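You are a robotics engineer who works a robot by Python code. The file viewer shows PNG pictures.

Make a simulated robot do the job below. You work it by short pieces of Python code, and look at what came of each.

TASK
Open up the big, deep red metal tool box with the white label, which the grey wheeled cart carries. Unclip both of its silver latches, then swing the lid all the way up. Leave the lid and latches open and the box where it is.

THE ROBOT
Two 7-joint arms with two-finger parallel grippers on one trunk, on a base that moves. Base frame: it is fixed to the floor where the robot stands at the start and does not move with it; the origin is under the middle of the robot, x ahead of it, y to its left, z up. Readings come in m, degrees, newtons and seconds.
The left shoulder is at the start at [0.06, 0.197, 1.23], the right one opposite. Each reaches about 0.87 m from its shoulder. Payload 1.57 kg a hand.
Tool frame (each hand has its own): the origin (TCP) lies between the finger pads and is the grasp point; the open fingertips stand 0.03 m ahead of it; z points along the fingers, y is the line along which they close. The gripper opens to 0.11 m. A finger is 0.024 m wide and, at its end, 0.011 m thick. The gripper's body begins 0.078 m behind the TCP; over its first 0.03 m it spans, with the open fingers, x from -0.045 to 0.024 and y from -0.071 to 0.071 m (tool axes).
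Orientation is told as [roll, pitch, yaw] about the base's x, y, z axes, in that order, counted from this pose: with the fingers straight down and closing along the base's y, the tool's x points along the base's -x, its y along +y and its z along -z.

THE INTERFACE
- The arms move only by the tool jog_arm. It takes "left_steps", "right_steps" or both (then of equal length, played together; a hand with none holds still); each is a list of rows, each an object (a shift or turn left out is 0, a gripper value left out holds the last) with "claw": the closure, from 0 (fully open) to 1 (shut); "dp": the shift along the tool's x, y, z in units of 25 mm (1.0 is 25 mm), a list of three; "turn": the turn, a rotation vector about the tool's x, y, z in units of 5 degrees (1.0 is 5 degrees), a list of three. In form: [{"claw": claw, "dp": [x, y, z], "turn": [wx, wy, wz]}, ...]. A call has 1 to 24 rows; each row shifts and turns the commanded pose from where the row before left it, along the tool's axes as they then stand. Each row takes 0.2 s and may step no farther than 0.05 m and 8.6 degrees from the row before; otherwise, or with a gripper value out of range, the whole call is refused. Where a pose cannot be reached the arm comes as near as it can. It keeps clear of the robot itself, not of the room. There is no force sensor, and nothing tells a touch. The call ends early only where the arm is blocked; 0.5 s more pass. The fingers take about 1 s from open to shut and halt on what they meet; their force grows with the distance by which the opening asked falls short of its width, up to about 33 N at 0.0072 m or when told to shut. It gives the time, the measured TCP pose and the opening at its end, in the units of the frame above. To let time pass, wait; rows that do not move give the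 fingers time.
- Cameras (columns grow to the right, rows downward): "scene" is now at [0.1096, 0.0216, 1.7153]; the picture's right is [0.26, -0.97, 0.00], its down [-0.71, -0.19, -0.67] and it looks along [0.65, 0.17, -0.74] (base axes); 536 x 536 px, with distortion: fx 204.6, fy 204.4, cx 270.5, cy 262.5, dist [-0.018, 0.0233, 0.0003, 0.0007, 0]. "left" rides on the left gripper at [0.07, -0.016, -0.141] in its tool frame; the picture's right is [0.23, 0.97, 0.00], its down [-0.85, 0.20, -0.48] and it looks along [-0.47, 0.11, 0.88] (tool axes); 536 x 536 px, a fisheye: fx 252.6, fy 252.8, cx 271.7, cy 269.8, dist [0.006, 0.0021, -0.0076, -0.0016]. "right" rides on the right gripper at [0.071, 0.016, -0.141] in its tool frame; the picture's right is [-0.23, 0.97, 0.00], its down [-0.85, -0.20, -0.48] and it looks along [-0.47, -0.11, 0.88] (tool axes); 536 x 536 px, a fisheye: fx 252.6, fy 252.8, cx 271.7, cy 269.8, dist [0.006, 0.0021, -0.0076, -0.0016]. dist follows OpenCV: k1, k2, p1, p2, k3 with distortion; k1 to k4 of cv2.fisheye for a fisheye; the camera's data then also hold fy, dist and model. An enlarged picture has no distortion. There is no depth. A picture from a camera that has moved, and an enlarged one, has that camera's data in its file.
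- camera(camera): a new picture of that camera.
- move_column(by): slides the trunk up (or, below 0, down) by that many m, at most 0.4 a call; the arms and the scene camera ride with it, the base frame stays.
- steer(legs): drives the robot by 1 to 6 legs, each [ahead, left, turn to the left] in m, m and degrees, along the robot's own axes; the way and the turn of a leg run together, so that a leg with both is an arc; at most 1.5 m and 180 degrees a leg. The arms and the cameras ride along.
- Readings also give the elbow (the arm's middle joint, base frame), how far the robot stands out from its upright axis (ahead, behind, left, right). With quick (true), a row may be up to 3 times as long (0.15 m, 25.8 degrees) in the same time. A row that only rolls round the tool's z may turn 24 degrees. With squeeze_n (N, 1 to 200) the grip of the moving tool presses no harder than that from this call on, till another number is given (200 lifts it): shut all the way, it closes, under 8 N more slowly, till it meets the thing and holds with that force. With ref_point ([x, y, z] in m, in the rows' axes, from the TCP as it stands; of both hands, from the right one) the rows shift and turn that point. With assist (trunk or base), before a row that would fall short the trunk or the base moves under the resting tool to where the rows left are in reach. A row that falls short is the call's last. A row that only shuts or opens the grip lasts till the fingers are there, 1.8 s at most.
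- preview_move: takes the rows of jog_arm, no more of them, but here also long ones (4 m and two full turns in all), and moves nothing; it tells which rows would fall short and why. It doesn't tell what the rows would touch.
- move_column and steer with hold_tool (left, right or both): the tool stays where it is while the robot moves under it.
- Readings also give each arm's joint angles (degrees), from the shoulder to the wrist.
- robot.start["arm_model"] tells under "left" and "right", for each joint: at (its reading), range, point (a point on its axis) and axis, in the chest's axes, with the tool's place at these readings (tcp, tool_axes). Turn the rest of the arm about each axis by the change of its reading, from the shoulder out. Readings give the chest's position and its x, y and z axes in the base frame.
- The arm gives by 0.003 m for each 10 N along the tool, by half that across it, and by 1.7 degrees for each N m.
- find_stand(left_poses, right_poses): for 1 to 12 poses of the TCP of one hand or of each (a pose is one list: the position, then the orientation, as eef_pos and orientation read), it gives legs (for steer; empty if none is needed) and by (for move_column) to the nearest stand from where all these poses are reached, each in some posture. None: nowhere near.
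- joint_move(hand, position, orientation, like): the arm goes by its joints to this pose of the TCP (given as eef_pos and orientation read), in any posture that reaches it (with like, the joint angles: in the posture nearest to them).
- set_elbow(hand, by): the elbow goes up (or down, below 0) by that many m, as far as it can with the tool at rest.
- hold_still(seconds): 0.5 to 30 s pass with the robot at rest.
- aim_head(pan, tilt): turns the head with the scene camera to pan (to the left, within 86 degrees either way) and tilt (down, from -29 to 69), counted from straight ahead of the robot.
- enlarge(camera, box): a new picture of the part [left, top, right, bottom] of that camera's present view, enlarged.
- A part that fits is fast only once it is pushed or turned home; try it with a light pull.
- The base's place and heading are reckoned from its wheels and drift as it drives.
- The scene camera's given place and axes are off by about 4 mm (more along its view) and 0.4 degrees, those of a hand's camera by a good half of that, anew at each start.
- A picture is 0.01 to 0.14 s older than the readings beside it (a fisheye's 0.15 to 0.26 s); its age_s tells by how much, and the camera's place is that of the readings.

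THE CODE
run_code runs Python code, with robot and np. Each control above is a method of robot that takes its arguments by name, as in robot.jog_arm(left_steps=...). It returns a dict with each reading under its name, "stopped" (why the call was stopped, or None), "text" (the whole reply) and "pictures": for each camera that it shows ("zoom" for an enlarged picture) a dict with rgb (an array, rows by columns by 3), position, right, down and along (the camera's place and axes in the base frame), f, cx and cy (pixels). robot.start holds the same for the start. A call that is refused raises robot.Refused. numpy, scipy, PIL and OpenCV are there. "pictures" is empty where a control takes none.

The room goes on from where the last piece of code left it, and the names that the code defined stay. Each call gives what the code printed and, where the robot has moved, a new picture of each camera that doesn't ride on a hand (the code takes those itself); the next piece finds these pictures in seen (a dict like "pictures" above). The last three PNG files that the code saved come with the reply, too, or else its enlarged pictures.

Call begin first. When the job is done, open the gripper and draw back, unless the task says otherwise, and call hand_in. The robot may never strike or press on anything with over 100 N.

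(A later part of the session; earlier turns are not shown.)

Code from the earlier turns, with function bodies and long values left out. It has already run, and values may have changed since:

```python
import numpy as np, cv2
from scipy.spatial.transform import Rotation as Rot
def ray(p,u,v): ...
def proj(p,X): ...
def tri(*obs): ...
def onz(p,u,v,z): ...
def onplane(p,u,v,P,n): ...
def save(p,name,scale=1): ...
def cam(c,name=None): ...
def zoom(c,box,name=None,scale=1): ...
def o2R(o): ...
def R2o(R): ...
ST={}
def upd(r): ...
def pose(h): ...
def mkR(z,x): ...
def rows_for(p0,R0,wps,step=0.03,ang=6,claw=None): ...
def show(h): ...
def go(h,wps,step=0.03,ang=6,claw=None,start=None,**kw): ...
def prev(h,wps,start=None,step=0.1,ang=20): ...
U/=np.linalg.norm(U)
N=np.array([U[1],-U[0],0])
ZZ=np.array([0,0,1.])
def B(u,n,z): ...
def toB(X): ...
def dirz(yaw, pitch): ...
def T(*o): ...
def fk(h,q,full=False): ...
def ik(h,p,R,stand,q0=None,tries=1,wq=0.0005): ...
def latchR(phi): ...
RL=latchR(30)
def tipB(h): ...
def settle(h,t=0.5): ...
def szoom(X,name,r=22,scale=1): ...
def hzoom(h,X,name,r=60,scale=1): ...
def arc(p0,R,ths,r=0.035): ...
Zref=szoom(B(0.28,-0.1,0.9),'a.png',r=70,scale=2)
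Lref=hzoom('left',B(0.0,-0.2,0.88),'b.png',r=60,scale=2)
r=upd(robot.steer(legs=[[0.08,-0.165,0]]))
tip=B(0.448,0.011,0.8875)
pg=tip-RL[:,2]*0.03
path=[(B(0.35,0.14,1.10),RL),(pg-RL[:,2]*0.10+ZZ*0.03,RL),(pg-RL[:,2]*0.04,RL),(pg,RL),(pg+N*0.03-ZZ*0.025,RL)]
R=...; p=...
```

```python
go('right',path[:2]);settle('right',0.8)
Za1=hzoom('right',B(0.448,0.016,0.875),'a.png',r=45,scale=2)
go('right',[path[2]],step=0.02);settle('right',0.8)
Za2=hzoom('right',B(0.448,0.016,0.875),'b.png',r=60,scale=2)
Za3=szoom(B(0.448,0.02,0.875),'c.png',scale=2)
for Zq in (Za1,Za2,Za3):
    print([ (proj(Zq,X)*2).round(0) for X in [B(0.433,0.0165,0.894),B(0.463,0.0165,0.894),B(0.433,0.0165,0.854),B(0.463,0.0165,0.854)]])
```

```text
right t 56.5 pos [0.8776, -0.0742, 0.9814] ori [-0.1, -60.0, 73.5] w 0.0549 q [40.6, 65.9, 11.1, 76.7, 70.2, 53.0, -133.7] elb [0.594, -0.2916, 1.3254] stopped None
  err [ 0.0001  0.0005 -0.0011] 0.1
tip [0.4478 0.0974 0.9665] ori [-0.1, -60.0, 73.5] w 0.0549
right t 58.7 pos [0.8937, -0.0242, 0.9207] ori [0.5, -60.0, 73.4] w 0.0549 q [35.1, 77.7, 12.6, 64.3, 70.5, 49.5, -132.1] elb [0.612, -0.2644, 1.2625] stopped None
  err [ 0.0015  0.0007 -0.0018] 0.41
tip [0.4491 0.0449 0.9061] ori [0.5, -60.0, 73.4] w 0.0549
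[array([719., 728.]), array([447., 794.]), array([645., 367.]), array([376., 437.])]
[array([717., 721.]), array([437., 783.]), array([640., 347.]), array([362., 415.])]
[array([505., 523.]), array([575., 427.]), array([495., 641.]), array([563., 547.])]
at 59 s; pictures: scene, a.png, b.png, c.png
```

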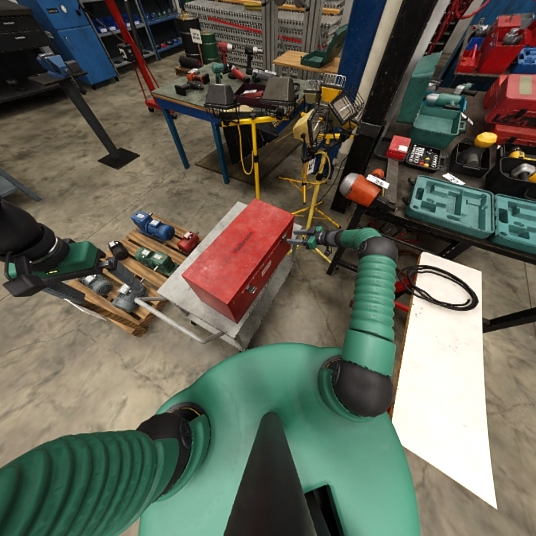

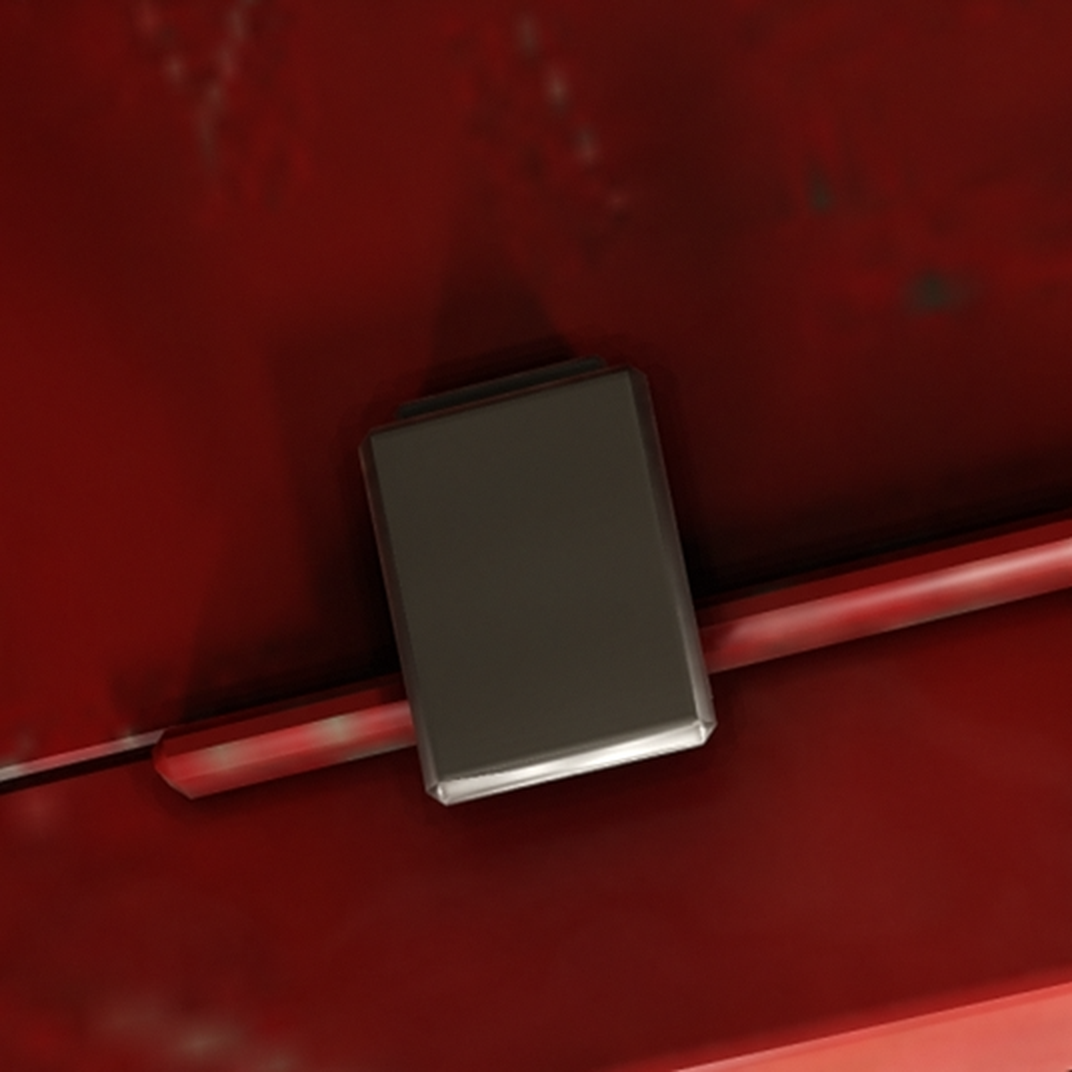

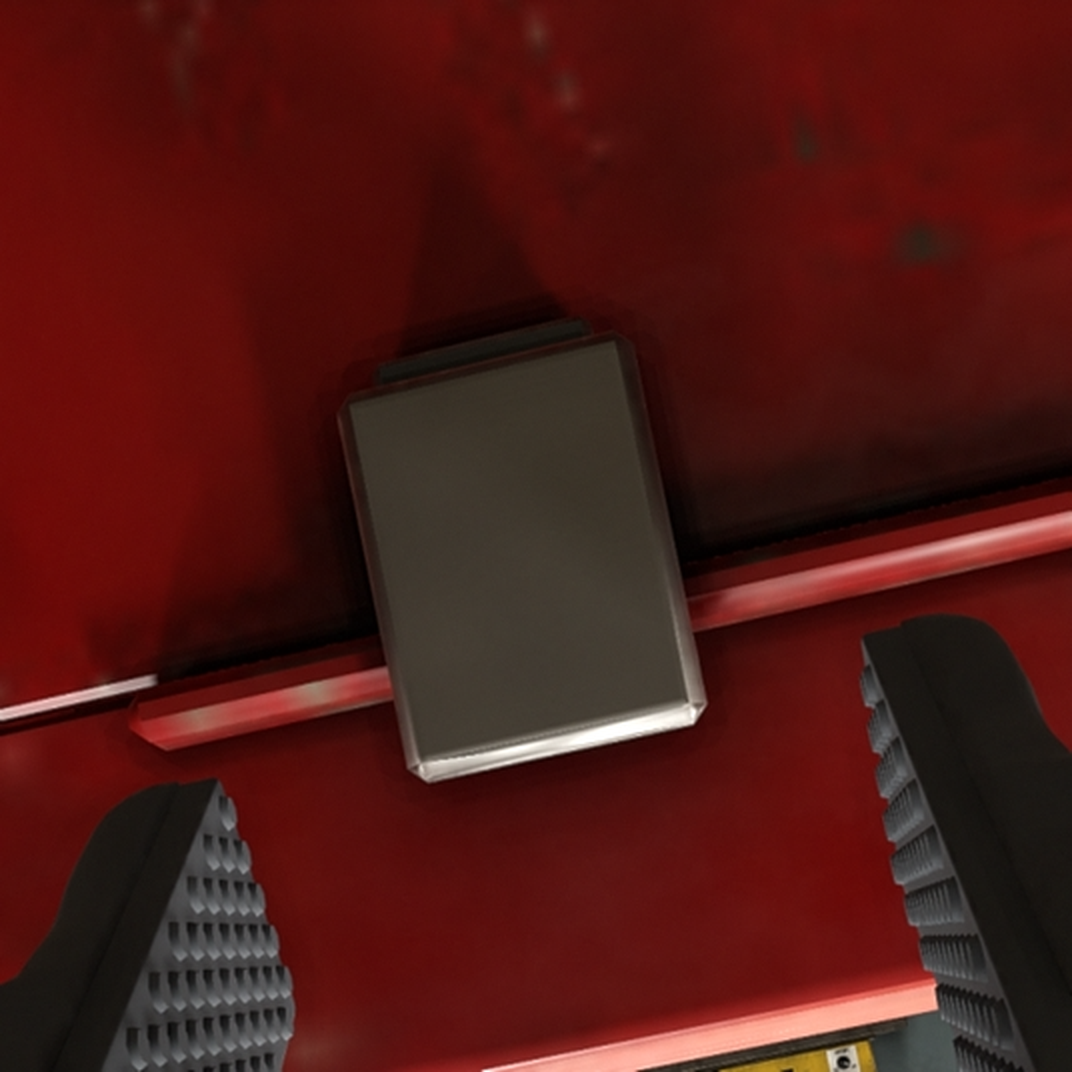

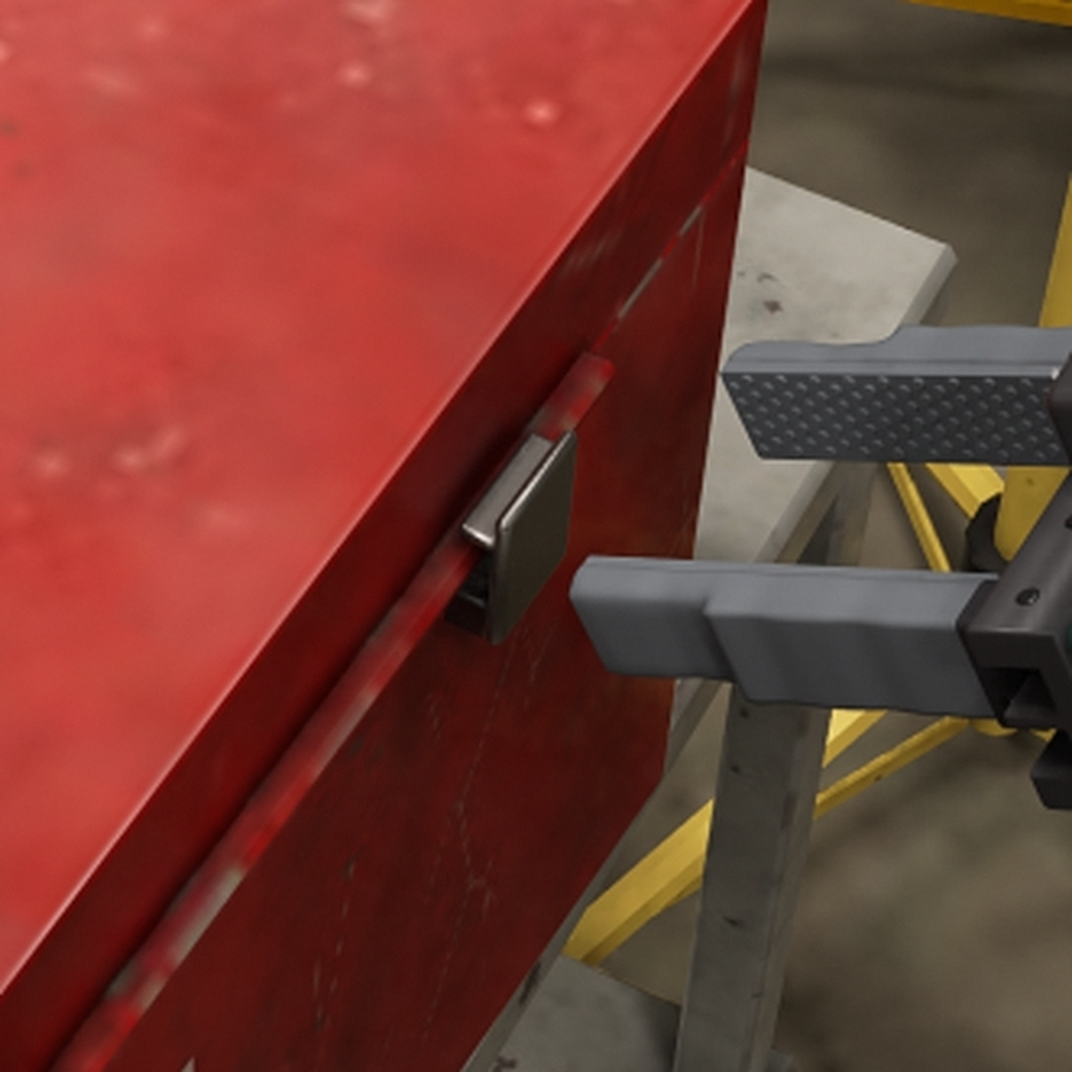

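```python
tip=B(0.4497,0.0115,0.8875);pg=tip-RL[:,2]*0.03
go('right',[(pg-RL[:,2]*0.012,RL)],step=0.01,claw=0.6);settle('right')
p,R=pose('right')
go('right',[(pg,R)],step=0.004);settle('right')
szoom(B(0.448,0.02,0.88),'a.png',scale=1.5);hzoom('right',B(0.448,0.016,0.88),'b.png')
```

```text
right t 60.5 pos [0.8996, -0.003, 0.9108] ori [0.1, -60.3, 73.2] w 0.0439 q [32.8, 80.8, 13.3, 60.2, 70.9, 47.8, -131.0] elb [0.6114, -0.2501, 1.246] stopped None
  err [-0.001  -0.0004  0.0023] 0.37
tip [0.4477 0.0218 0.8948] ori [0.1, -60.3, 73.2] w 0.0439
right t 62.0 pos [0.9031, 0.0064, 0.9041] ori [0.1, -60.3, 73.2] w 0.0439 q [31.4, 83.0, 13.1, 56.5, 70.4, 47.8, -129.1] elb [0.6118, -0.2407, 1.233] stopped None
  err [-0.0004 -0.001   0.0016] 0.0
tip [0.4499 0.0127 0.8891] ori [0.1, -60.3, 73.2] w 0.0439
at 63 s; pictures: scene, a.png, b.png
```

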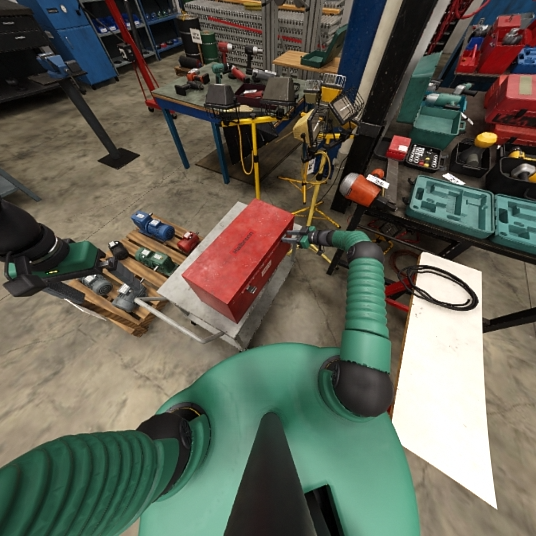

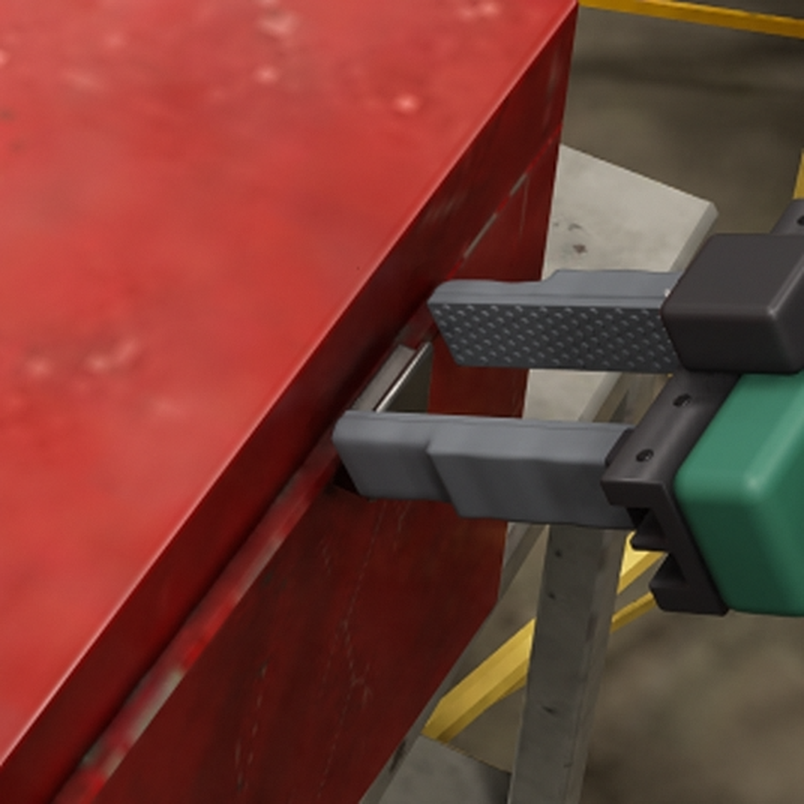

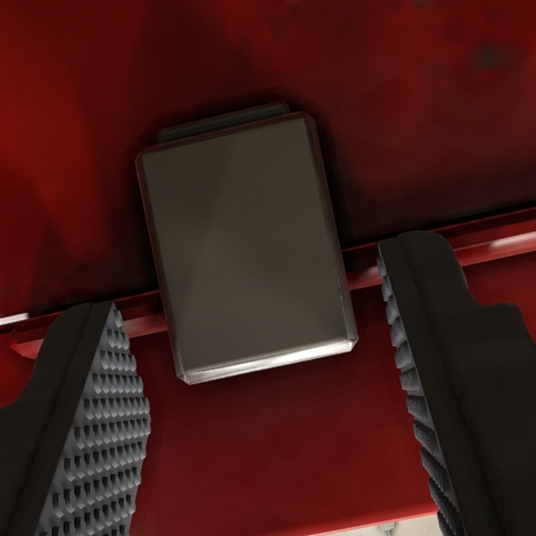

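```python
p,R=pose('right')
go('right',[(p-N*0.0015-ZZ*0.001,R)])
upd(robot.jog_arm(right_steps=[{'claw':1.0}],squeeze_n=25));settle('right')
p0,R0_=pose('right')
if 0.024<ST['right_width']<0.034:
    go('right',arc(p0,R0_,[5,10,15,20,25,30,35]));settle('right')
szoom(B(0.448,0.02,0.88),'a.png',scale=1.5);hzoom('right',B(0.448,0.016,0.88),'b.png')
```

```text
right t 62.9 pos [0.9044, 0.0079, 0.9034] ori [0.0, -60.2, 73.4] w 0.0439 q [31.3, 83.3, 13.2, 56.2, 70.4, 47.7, -129.1] elb [0.6134, -0.2416, 1.2311] stopped None
  err [0.0007 0.0004 0.0004] 0.16
tip [0.4493 0.0091 0.8877] ori [-0.1, -59.8, 73.6] w 0.0316
right t 66.3 pos [0.8997, -0.0083, 0.8939] ori [0.0, -60.0, 73.5] w 0.0316 q [33.2, 83.3, 13.3, 57.9, 70.2, 48.3, -131.2] elb [0.6133, -0.2574, 1.234] stopped None
  err [ 0.0016  0.0011 -0.0026] 0.21
tip [0.4505 0.0277 0.8788] ori [-0.1, -60.0, 73.4] w 0.0316
at 67 s; pictures: scene, a.png, b.png
```

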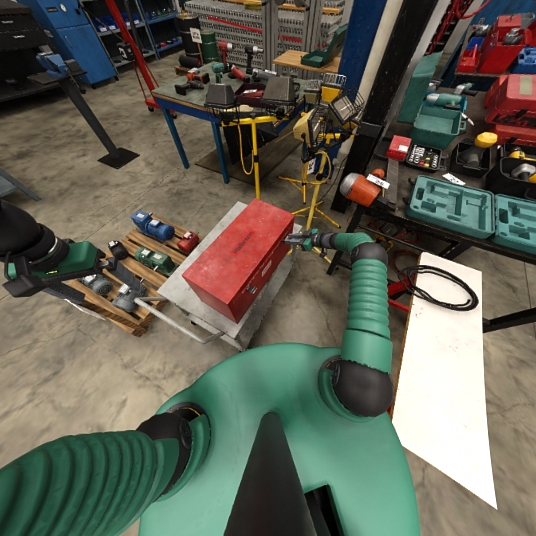

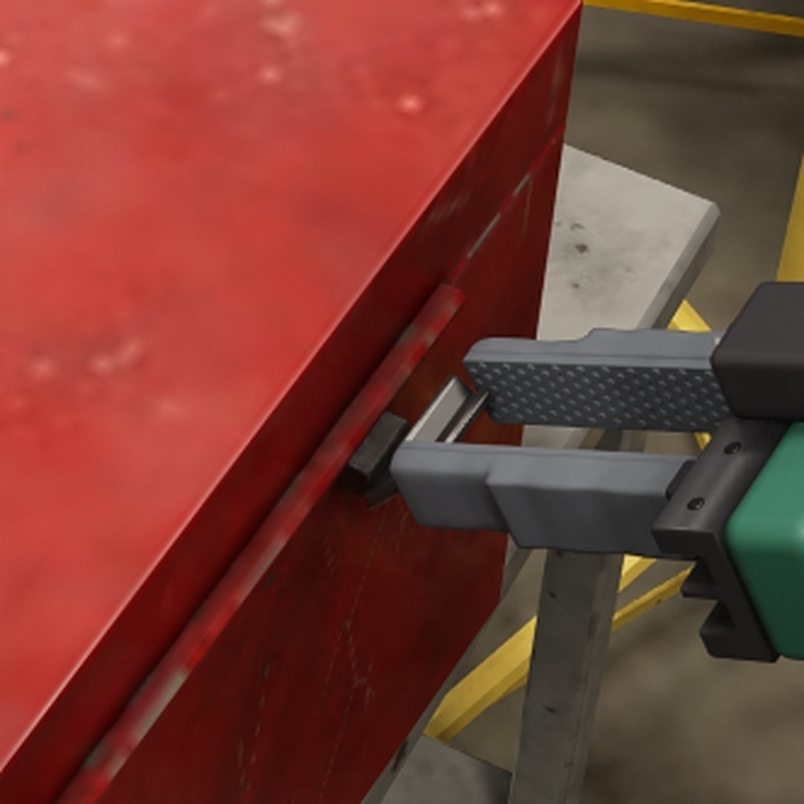

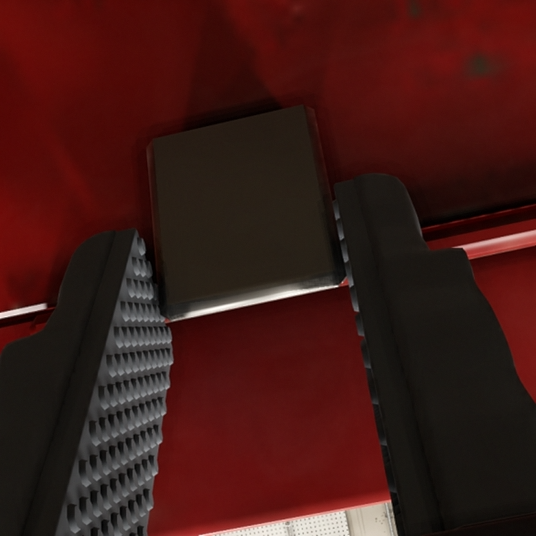

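```python
p,R=pose('right')
wps=[(B(0.450,0.0105+0.032*np.sin(np.radians(t)),0.854+0.032*np.cos(np.radians(t)))-R[:,2]*0.03,R) for t in (42,50,58,66,74,82,86)]
go('right',wps);settle('right')
hzoom('right',B(0.448,0.016,0.86),'b.png')
upd(robot.jog_arm(right_steps=[{'claw':0.5}]))
p,R=pose('right')
go('right',[(p+N*0.04+ZZ*0.01,R),(p+N*0.07+ZZ*0.08,R)],step=0.015);settle('right',1.0)
Zk=szoom(B(0.29,0.02,0.87),'a.png',r=36,scale=2);Zl=hzoom('right',B(0.448,0.03,0.86),'c.png',r=45,scale=1.5)
```

```text
right t 68.7 pos [0.8951, -0.0222, 0.8764] ori [-0.8, -60.7, 74.2] w 0.0321 q [33.9, 86.2, 11.7, 56.1, 72.1, 50.3, -134.1] elb [0.6152, -0.2591, 1.2152] stopped None
  err [0.0001 0.0001 0.0052] 0.8
tip [0.4501 0.0422 0.8617] ori [-0.9, -60.7, 74.3] w 0.032
right t 72.2 pos [0.8754, -0.0924, 0.9531] ori [-0.6, -59.8, 73.7] w 0.0547 q [42.5, 69.8, 11.2, 74.6, 69.5, 53.4, -136.2] elb [0.5966, -0.3028, 1.3009] stopped None
  err [ 0.0017 -0.0002  0.0005] 0.31
tip [0.4511 0.1152 0.9385] ori [-0.5, -60.0, 73.8] w 0.0547
at 73 s; pictures: scene, b.png, a.png, c.png
```

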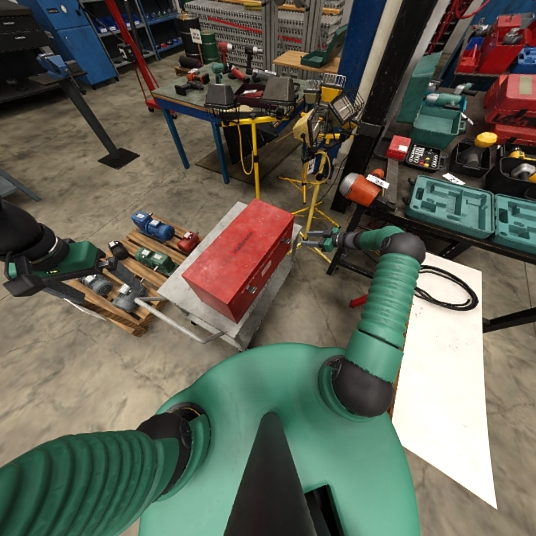

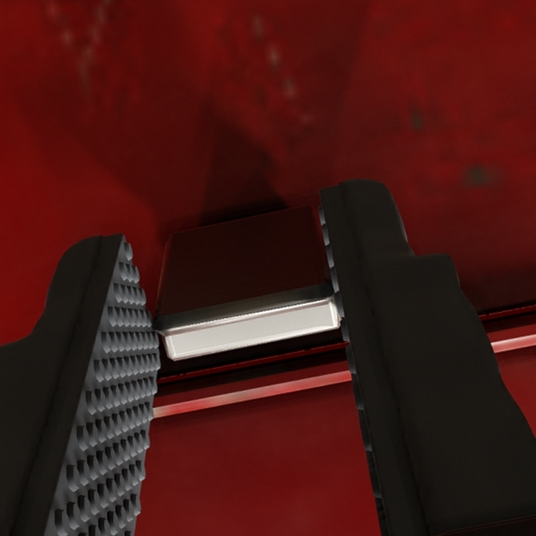

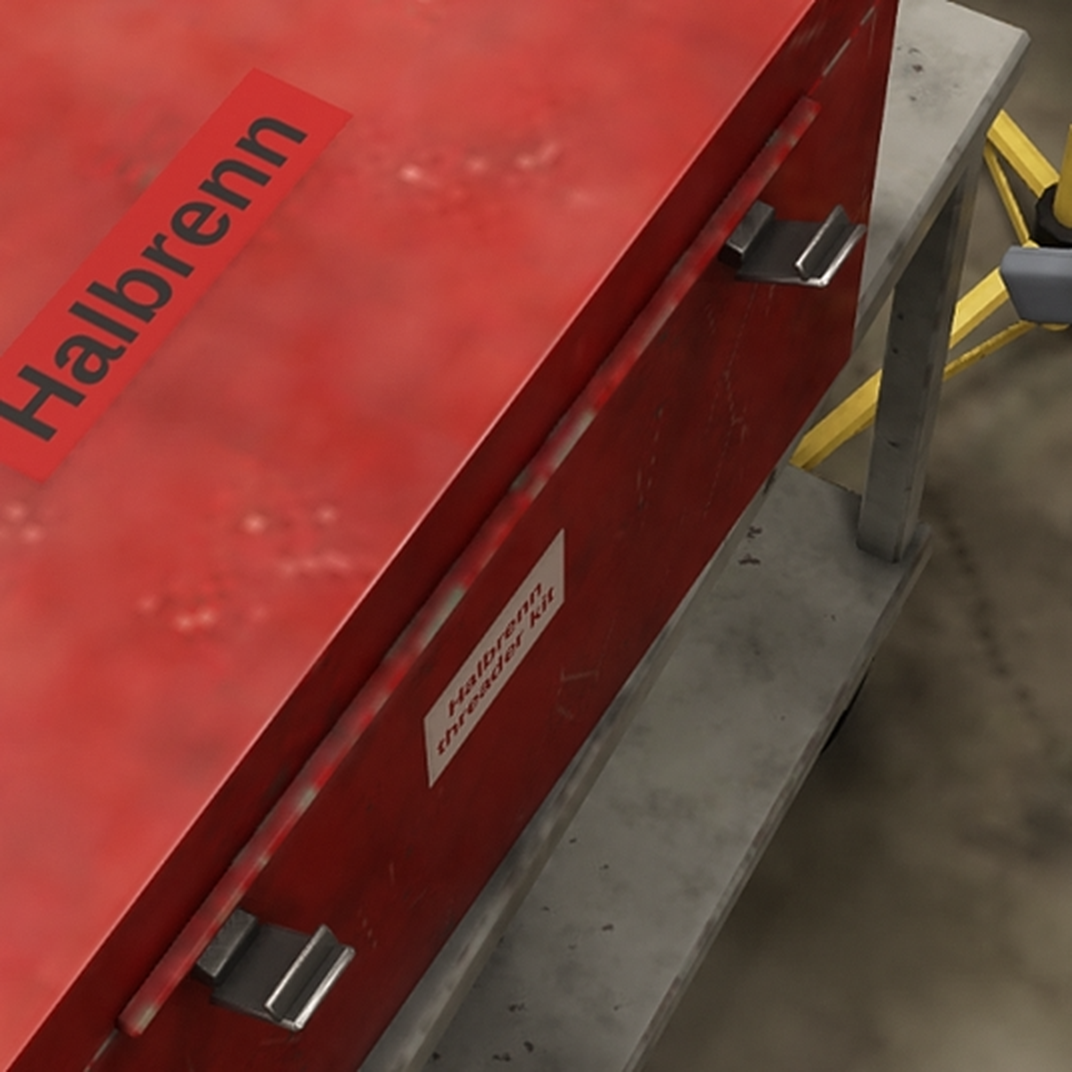

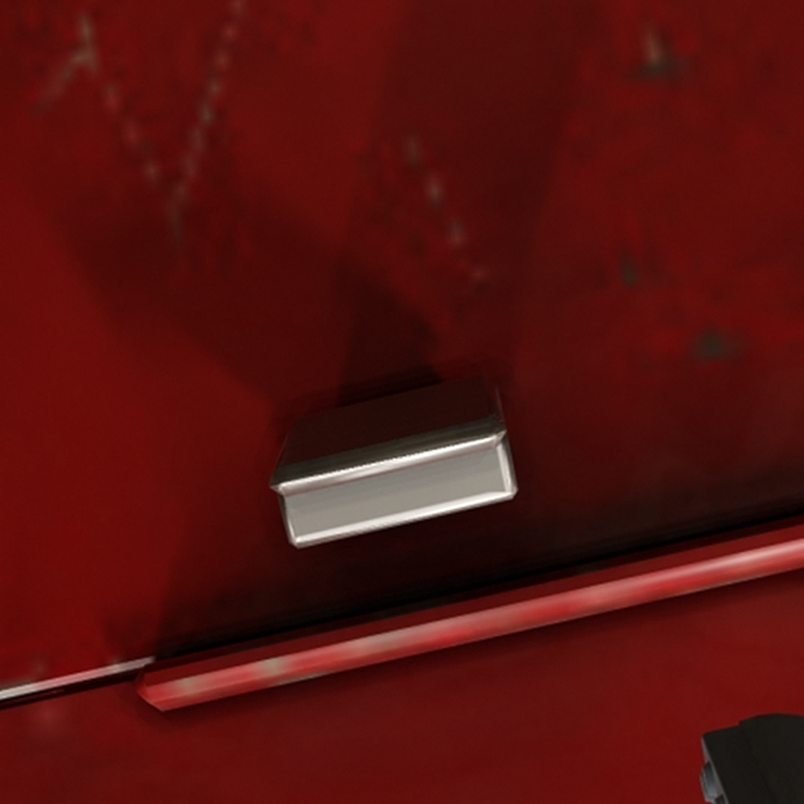

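```python
HN,HZ=-0.251,0.880
def rad(a): a=np.radians(a);return N*np.cos(a)+ZZ*np.sin(a)
def nor(a): a=np.radians(a);return -N*np.sin(a)+ZZ*np.cos(a)
def LP(u,r,h,a): return B(u,HN,HZ)+rad(a)*r+nor(a)*h
stand=(0.156,-0.1045,30,1.228)
for sx in (1,-1):
    q=ST['right_joint angles']
    for a in (0,12,25,32):
        R=mkR(-rad(a),sx*U);p=LP(0.287,0.251+0.003+0.03,0.002,a)
        q,e,el=ik('right',p,R,stand,q0=q);print('R',sx,a,q.round(0),round(e,3),toB(el).round(2))
for sx in (1,-1):
    q=ST['left_joint angles']
    for a in (25,50,75,100,120):
        R=mkR(U,sx*rad(a));p=LP(0.003,0.19,0.022,a)
        q,e,el=ik('left',p,R,stand,q0=q,tries=(3 if a==25 else 1));print('L',sx,a,q.round(0),round(e,3),toB(el).round(2))
```

```text
R 1 0 [  86.  151.   86.   91.  -73.   34. -168.] 0.287 [0.09 0.52 0.96]
R 1 12 [  81.  138.   85.  100.  -82.   29. -148.] 0.0 [0.14 0.54 1.  ]
R 1 25 [  70.  124.   93.  107. -106.   38. -107.] 0.0 [0.2  0.52 1.06]
R 1 32 [  63.  115.   98.  106. -107.   46.  -96.] 0.0 [0.23 0.5  1.1 ]
R -1 0 [ 43.  97.  27.  82.  90.  63. -90.] 0.0 [0.25 0.42 1.16]
R -1 12 [ 44.  78.  29. 100.  99.  49. -91.] 0.0 [0.26 0.42 1.26]
R -1 25 [ 40.  60.  33. 107. 104.  33. -82.] 0.0 [0.23 0.4  1.36]
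R -1 32 [ 36.  52.  33. 106.  97.  24. -66.] 0.0 [0.2  0.38 1.39]
L 1 25 [ 91. 112.  54. 118.  35.  19. -48.] 0.001 [-0.52 -0.03  1.1 ]
L 1 50 [ 84.  98.  60. 116.  48.  24. -21.] 0.0 [-0.51 -0.07  1.17]
L 1 75 [ 75.  86.  58. 102.  53.  37.  14.] 0.0 [-0.47 -0.1   1.23]
L 1 100 [64. 84. 51. 80. 53. 51. 50.] 0.0 [-0.42 -0.12  1.24]
L 1 120 [53. 91. 45. 53. 52. 63. 79.] 0.0 [-0.36 -0.13  1.2 ]
L -1 25 [ 89. 109.  53. 118.  44.  21. 124.] 0.001 [-0.52 -0.04  1.11]
L -1 50 [ 81.  93.  57. 116.  59.  29. 151.] 0.0 [-0.5  -0.08  1.2 ]
L -1 75 [ 59.  69.  36. 108.  90.  58. 168.] 0.233 [-0.4  -0.11  1.32]
L -1 100 [ 74. 122.  99.  80. 145. -44. 103.] 0.0 [-0.44 -0.07  1.07]
L -1 120 [ 61. 118. 103.  53. 154. -56. 111.] 0.0 [-0.39 -0.1   1.09]
at 73 s; pictures: none, as the robot has not moved
```

```python
RR=mkR(-N,-U)
pr=[(B(0.33,0.14,0.93),mkR(dirz(90,15),-U-ZZ)),(B(0.287,0.09,0.882),RR)]
prev('right',pr)
RLf=mkR(U,rad(25))
pl=[(LP(-0.09,0.19,0.022,25)+ZZ*0.12,RLf),(LP(-0.09,0.19,0.022,25),RLf)]
print(R2o(RLf),pl)
prev('left',pl)
go('right',pr,claw=0.72);settle('right',0.8)
Zm=hzoom('right',B(0.287,0.01,0.882),'a.png',r=60,scale=1.5)
print(proj(Zm,B(0.287,0.01,0.879))*1.5,proj(Zm,B(0.287,0.01,0.885))*1.5)
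```

```text
6 every row is in reach
[-90.      25.      73.5038] [(array([0.4217, 0.281 , 1.1002]), array([[-0.2573, -0.12  ,  0.9588],
       [-0.869 , -0.4052, -0.284 ],
       [ 0.4226, -0.9063,  0.    ]])), (array([0.4217, 0.281 , 0.9802]), array([[-0.2573, -0.12  ,  0.9588],
       [-0.869 , -0.4052, -0.284 ],
       [ 0.4226, -0.9063,  0.    ]]))]
8 every row is in reach
right t 77.1 pos [0.7338, 0.0046, 0.8801] ori [90.2, 0.2, -16.6] w 0.0306 q [48.4, 94.8, 22.1, 86.3, 86.4, 68.1, -90.1] elb [0.5957, -0.3264, 1.1686] stopped None
  err [ 0.0012  0.0014 -0.0019] 0.3
tip [0.2882 0.0585 0.8799] ori [90.1, 0.1, -16.6] w 0.0306
[387.0073 431.5992] [427.1332 422.5686]
at 78 s; pictures: scene, a.png
```

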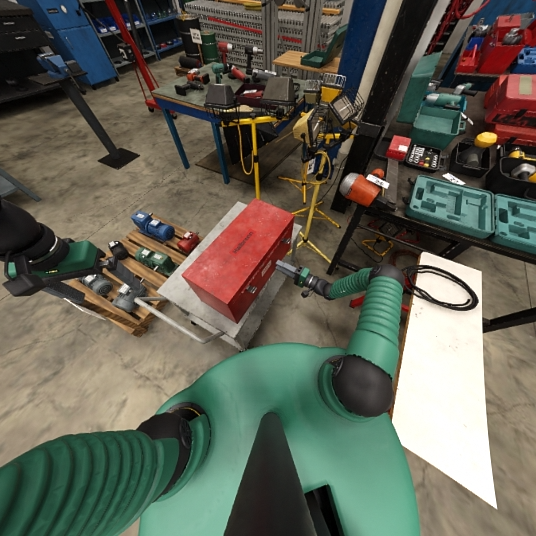

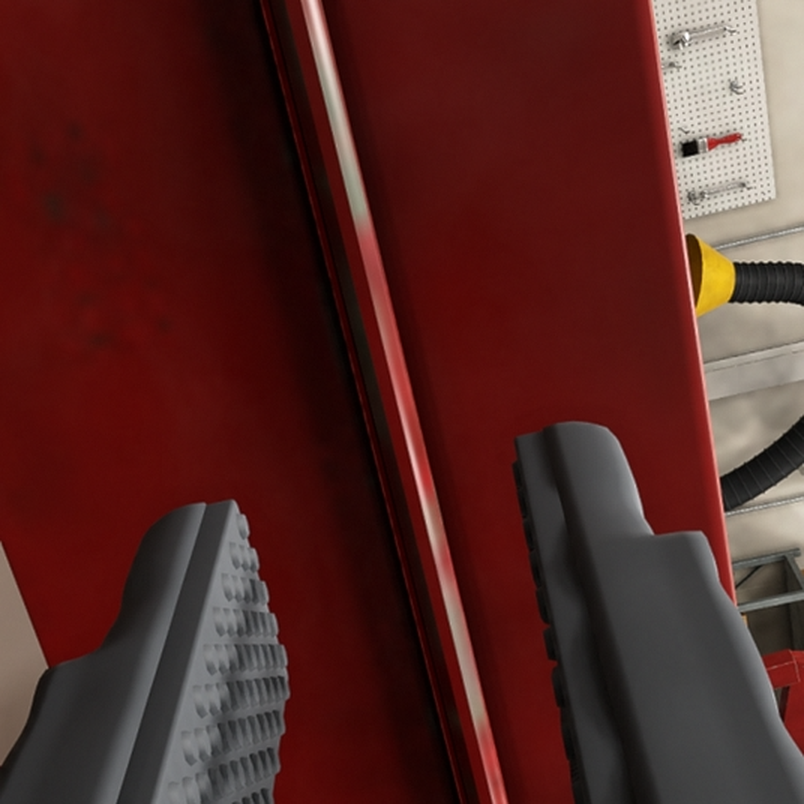

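```python
go('left',pl[:1],claw=0.2);go('left',pl[1:],step=0.02);settle('left',0.8);show('right')
Lp=cam('left');save(Lp,'a.png',2)
Ln=hzoom('left',B(0.0,-0.25,0.88),'b.png',r=50,scale=1.5)
print(proj(Ln,B(0,-0.25,0.88))*1.5,proj(Ln,B(0,-0.25,0.924))*1.5)
```

```text
left t 82.7 pos [0.4201, 0.2782, 1.0994] ori [-89.8, 24.8, 73.5] w 0.0879 q [39.9, 47.2, -2.2, 137.6, 92.1, 91.7, -70.0] elb [0.1932, 0.3377, 1.412] stopped None
  err [-0.0016 -0.0028 -0.0008] 0.28
left t 84.5 pos [0.4253, 0.2818, 0.9824] ori [-90.3, 25.3, 73.2] w 0.0879 q [40.2, 72.2, -1.1, 122.0, 92.6, 92.1, -79.0] elb [0.2101, 0.3908, 1.2896] stopped None
  err [0.0036 0.0008 0.0022] 0.44
tip [-0.0567 -0.0901  0.9826] ori [-90.3, 25.3, 73.2] w 0.0879
right t 85.3 pos [0.7328, 0.0052, 0.8812] ori [89.9, -0.1, -16.6] w 0.0306 q [48.3, 94.9, 22.0, 86.2, 86.4, 68.0, -90.1] elb [0.5974, -0.3302, 1.169] stopped None
[420.3475 367.4685] [228.7359 262.0021]
at 85 s; pictures: scene, a.png, b.png
```

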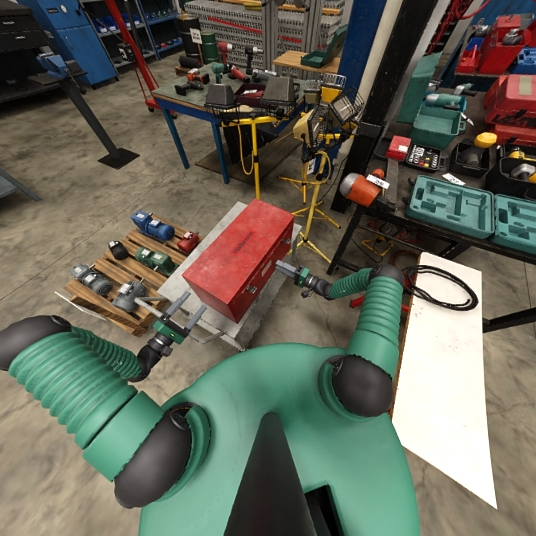

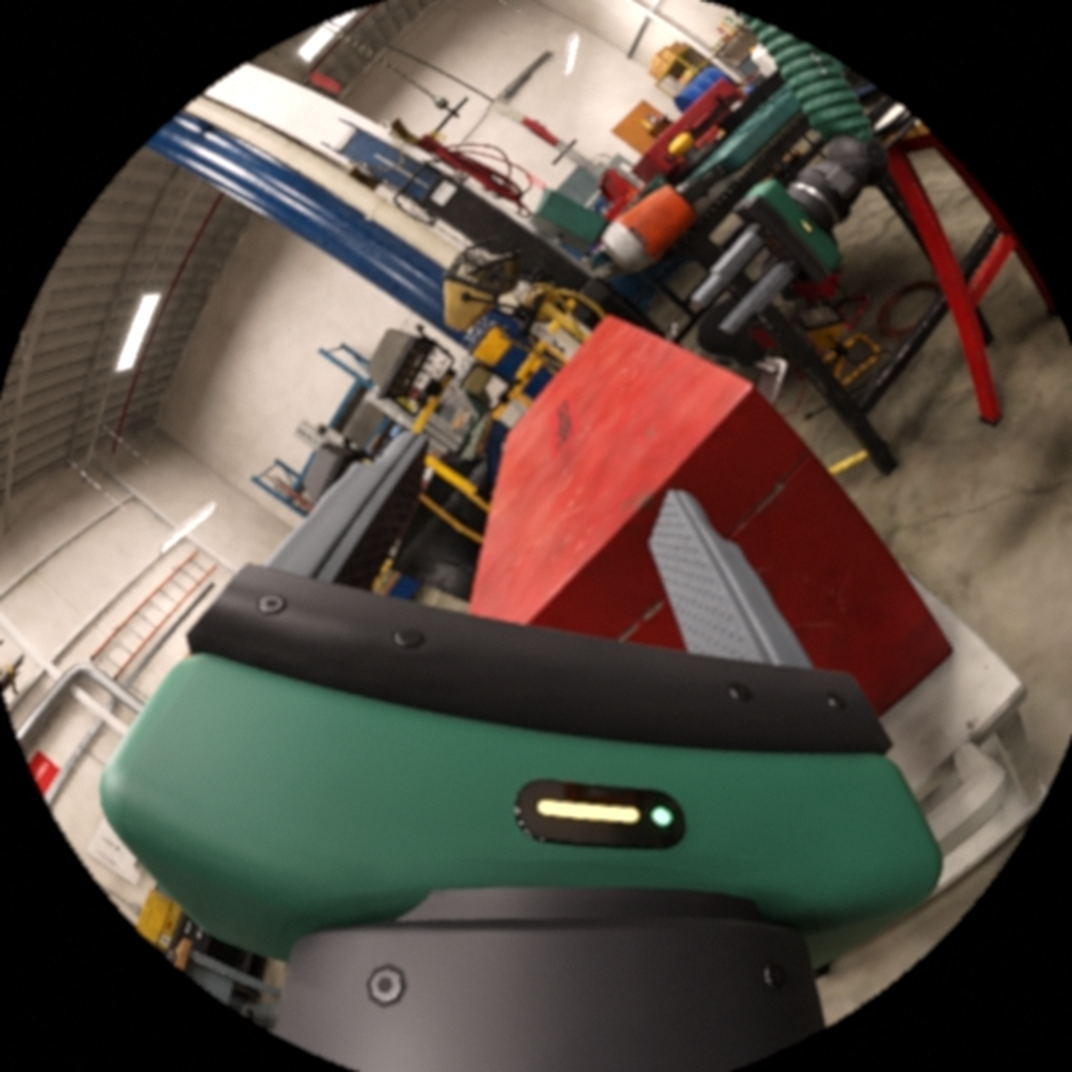

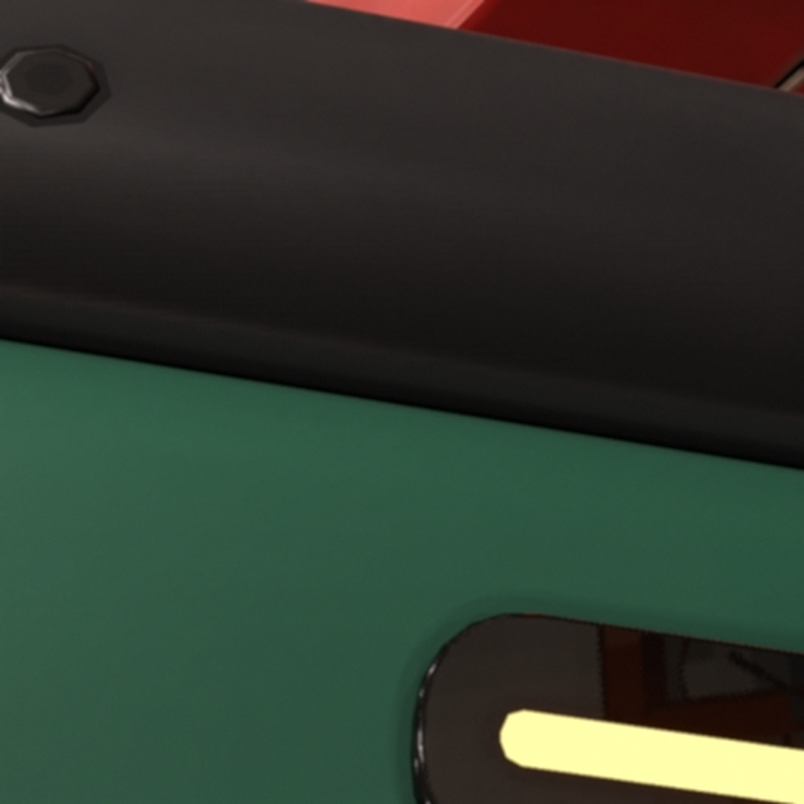

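```python
def tipto(h,X,R=None,**kw):
    if R is None: R=pose(h)[1]
    return go(h,[(X-R[:,2]*0.03,R)],**kw)
tipto('right',B(0.287,0.016,0.8815),RR,step=0.012,claw=0.8);settle('right')
tipto('right',B(0.287,0.002,0.8815),step=0.003);settle('right')
szoom(B(0.287,0.01,0.88),'a.png',scale=1.5);hzoom('right',B(0.287,0.01,0.882),'b.png',r=40,scale=1.5)
```

```text
right t 87.2 pos [0.745, 0.0424, 0.8822] ori [90.0, 0.1, -16.5] w 0.0216 q [43.8, 95.8, 24.5, 83.1, 89.6, 65.6, -89.3] elb [0.6018, -0.3024, 1.1635] stopped None
  err [-0.0001 -0.003   0.0007] 0.1
tip [0.2877 0.0188 0.8821] ori [90.0, 0.1, -16.5] w 0.0216
right t 89.2 pos [0.7485, 0.0589, 0.882] ori [90.0, 0.1, -16.5] w 0.0216 q [42.0, 96.6, 26.0, 81.5, 90.6, 64.2, -89.1] elb [0.5992, -0.2907, 1.1617] stopped None
  err [-0.0006  0.0001  0.0005] 0.0
tip [0.2862 0.0022 0.882 ] ori [90.0, 0.1, -16.5] w 0.0216
at 90 s; pictures: scene, a.png, b.png
```

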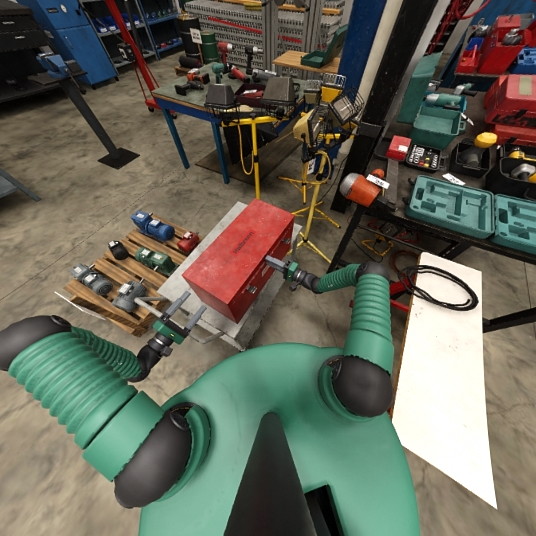

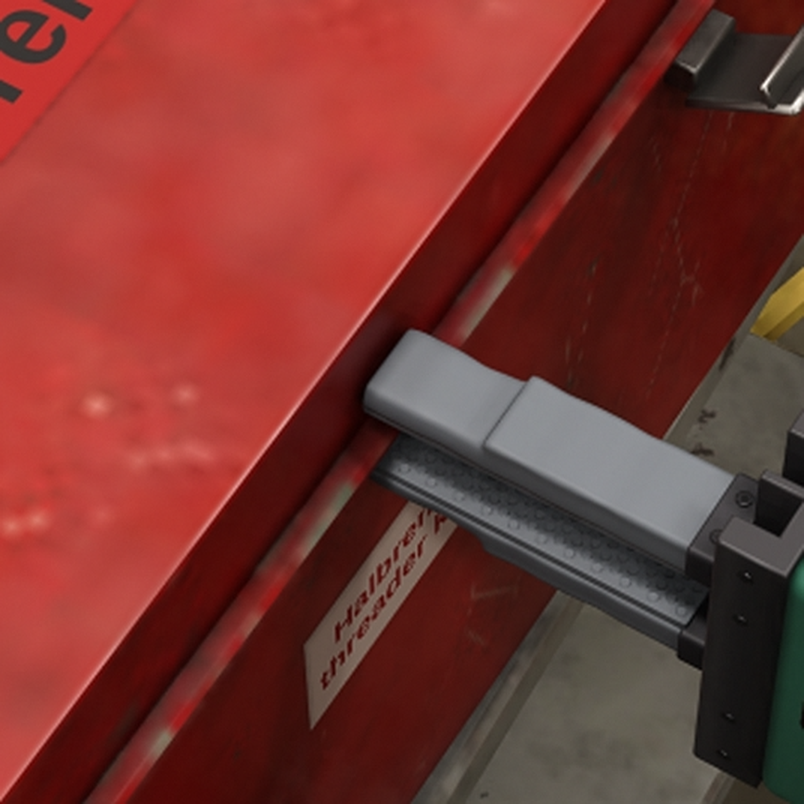

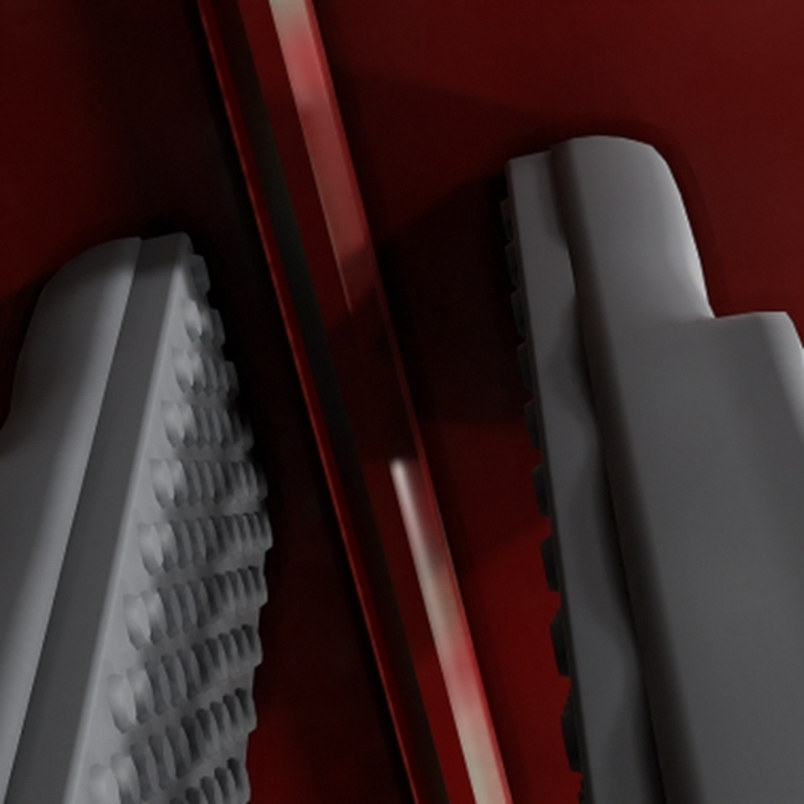

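```python
p,R=pose('right')
go('right',[(p-N*0.0007-ZZ*0.0005,R)])
upd(robot.jog_arm(right_steps=[{'claw':1.0}],squeeze_n=200));settle('right')
pR0,RR0=pose('right')
def swing(p,R,da):
    Q=Rot.from_rotvec(np.cross(N,ZZ)*np.radians(da)).as_matrix();H=B(0,HN,HZ)
    return (H+Q@(p-H),Q@R)
if ST['right_width']>0.002:
    go('right',[swing(pR0,RR0,a) for a in np.arange(1,7.1,1)]);settle('right')
szoom(B(0.2,-0.02,0.89),'a.png',r=50,scale=1.5);hzoom('right',LP(0.287,0.26,0.002,7),'b.png',r=40,scale=1.5)
```

```text
right t 90.1 pos [0.7487, 0.0611, 0.8831] ori [90.0, 0.1, -16.5] w 0.0216 q [42.0, 96.7, 26.0, 81.4, 90.6, 64.2, -89.1] elb [0.5992, -0.2907, 1.1617] stopped None
  err [0.0002 0.0016 0.0016] 0.0
tip [0.2852 0.0003 0.8807] ori [89.8, 0.0, -16.4] w 0.006
right t 93.7 pos [0.7498, 0.0646, 0.9138] ori [82.8, 0.0, -16.6] w 0.006 q [43.2, 85.5, 27.1, 93.6, 95.6, 55.9, -91.5] elb [0.6085, -0.3005, 1.2236] stopped None
  err [ 0.0013  0.0016 -0.0013] 0.2
tip [ 0.2862 -0.0035  0.91  ] ori [82.9, 0.0, -16.6] w 0.006
at 94 s; pictures: scene, a.png, b.png
```

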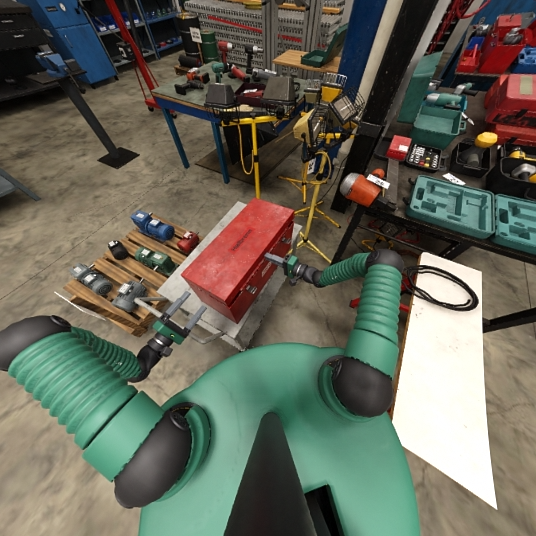

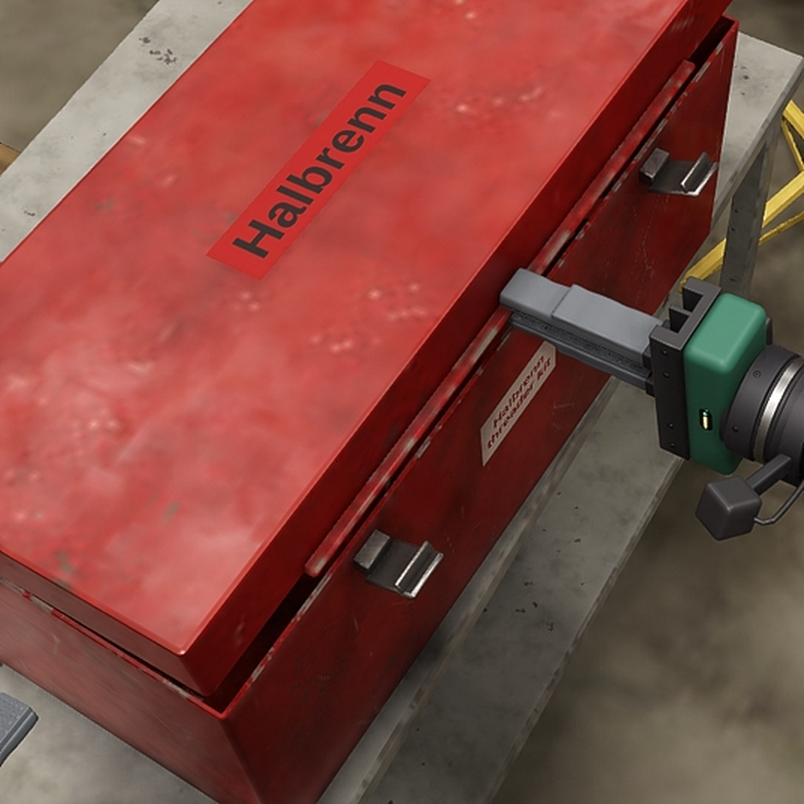

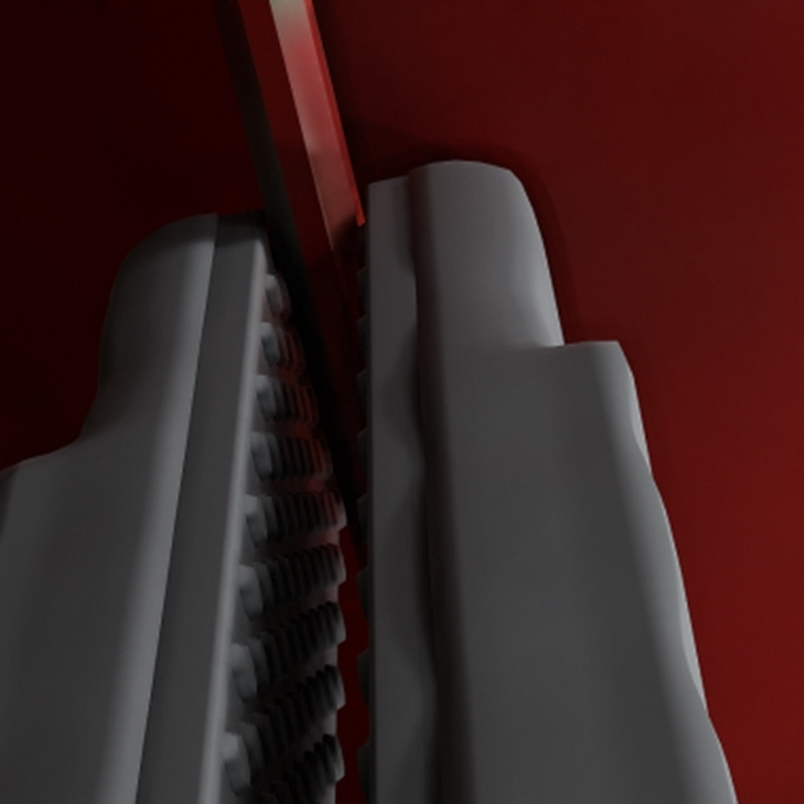

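```python
go('right',[swing(pR0,RR0,a) for a in np.arange(8.5,26.6,1.5)],start=swing(pR0,RR0,7));settle('right',0.8)
Zo=szoom(B(0.03,-0.12,0.92),'a.png',r=42,scale=2)
Zp=hzoom('left',LP(0,0.21,0.022,26),'b.png',r=90,scale=2)
for Zq in (Zo,Zp):
    print([(proj(Zq,LP(0.002,r,h,26.3))*2).round(0) for r,h in [(0.251,0),(0.251,0.044),(0.002,0.044),(0.002,0)]],(proj(Zq,B(0.002,0,0.879))*2).round(0))
hzoom('right',LP(0.287,0.26,0.002,26),'c.png',r=40,scale=1)
```

```text
right t 97.2 pos [0.7577, 0.0906, 1.007] ori [63.5, 0.2, -16.1] w 0.0059 q [38.4, 58.0, 31.6, 106.9, 102.3, 32.7, -77.3] elb [0.58, -0.2646, 1.3684] stopped None
  err [0.0013 0.001  0.0007] 0.4
tip [ 0.286  -0.0278  0.9938] ori [63.5, 0.2, -16.1] w 0.0059
[array([669., 663.]), array([585., 574.]), array([153., 402.]), array([236., 481.])] [804. 837.]
[array([702., 402.]), array([449., 341.]), array([ 269., 1387.]), array([ 435., 1412.])] [1230.  689.]
at 98 s; pictures: scene, a.png, b.png, c.png
```

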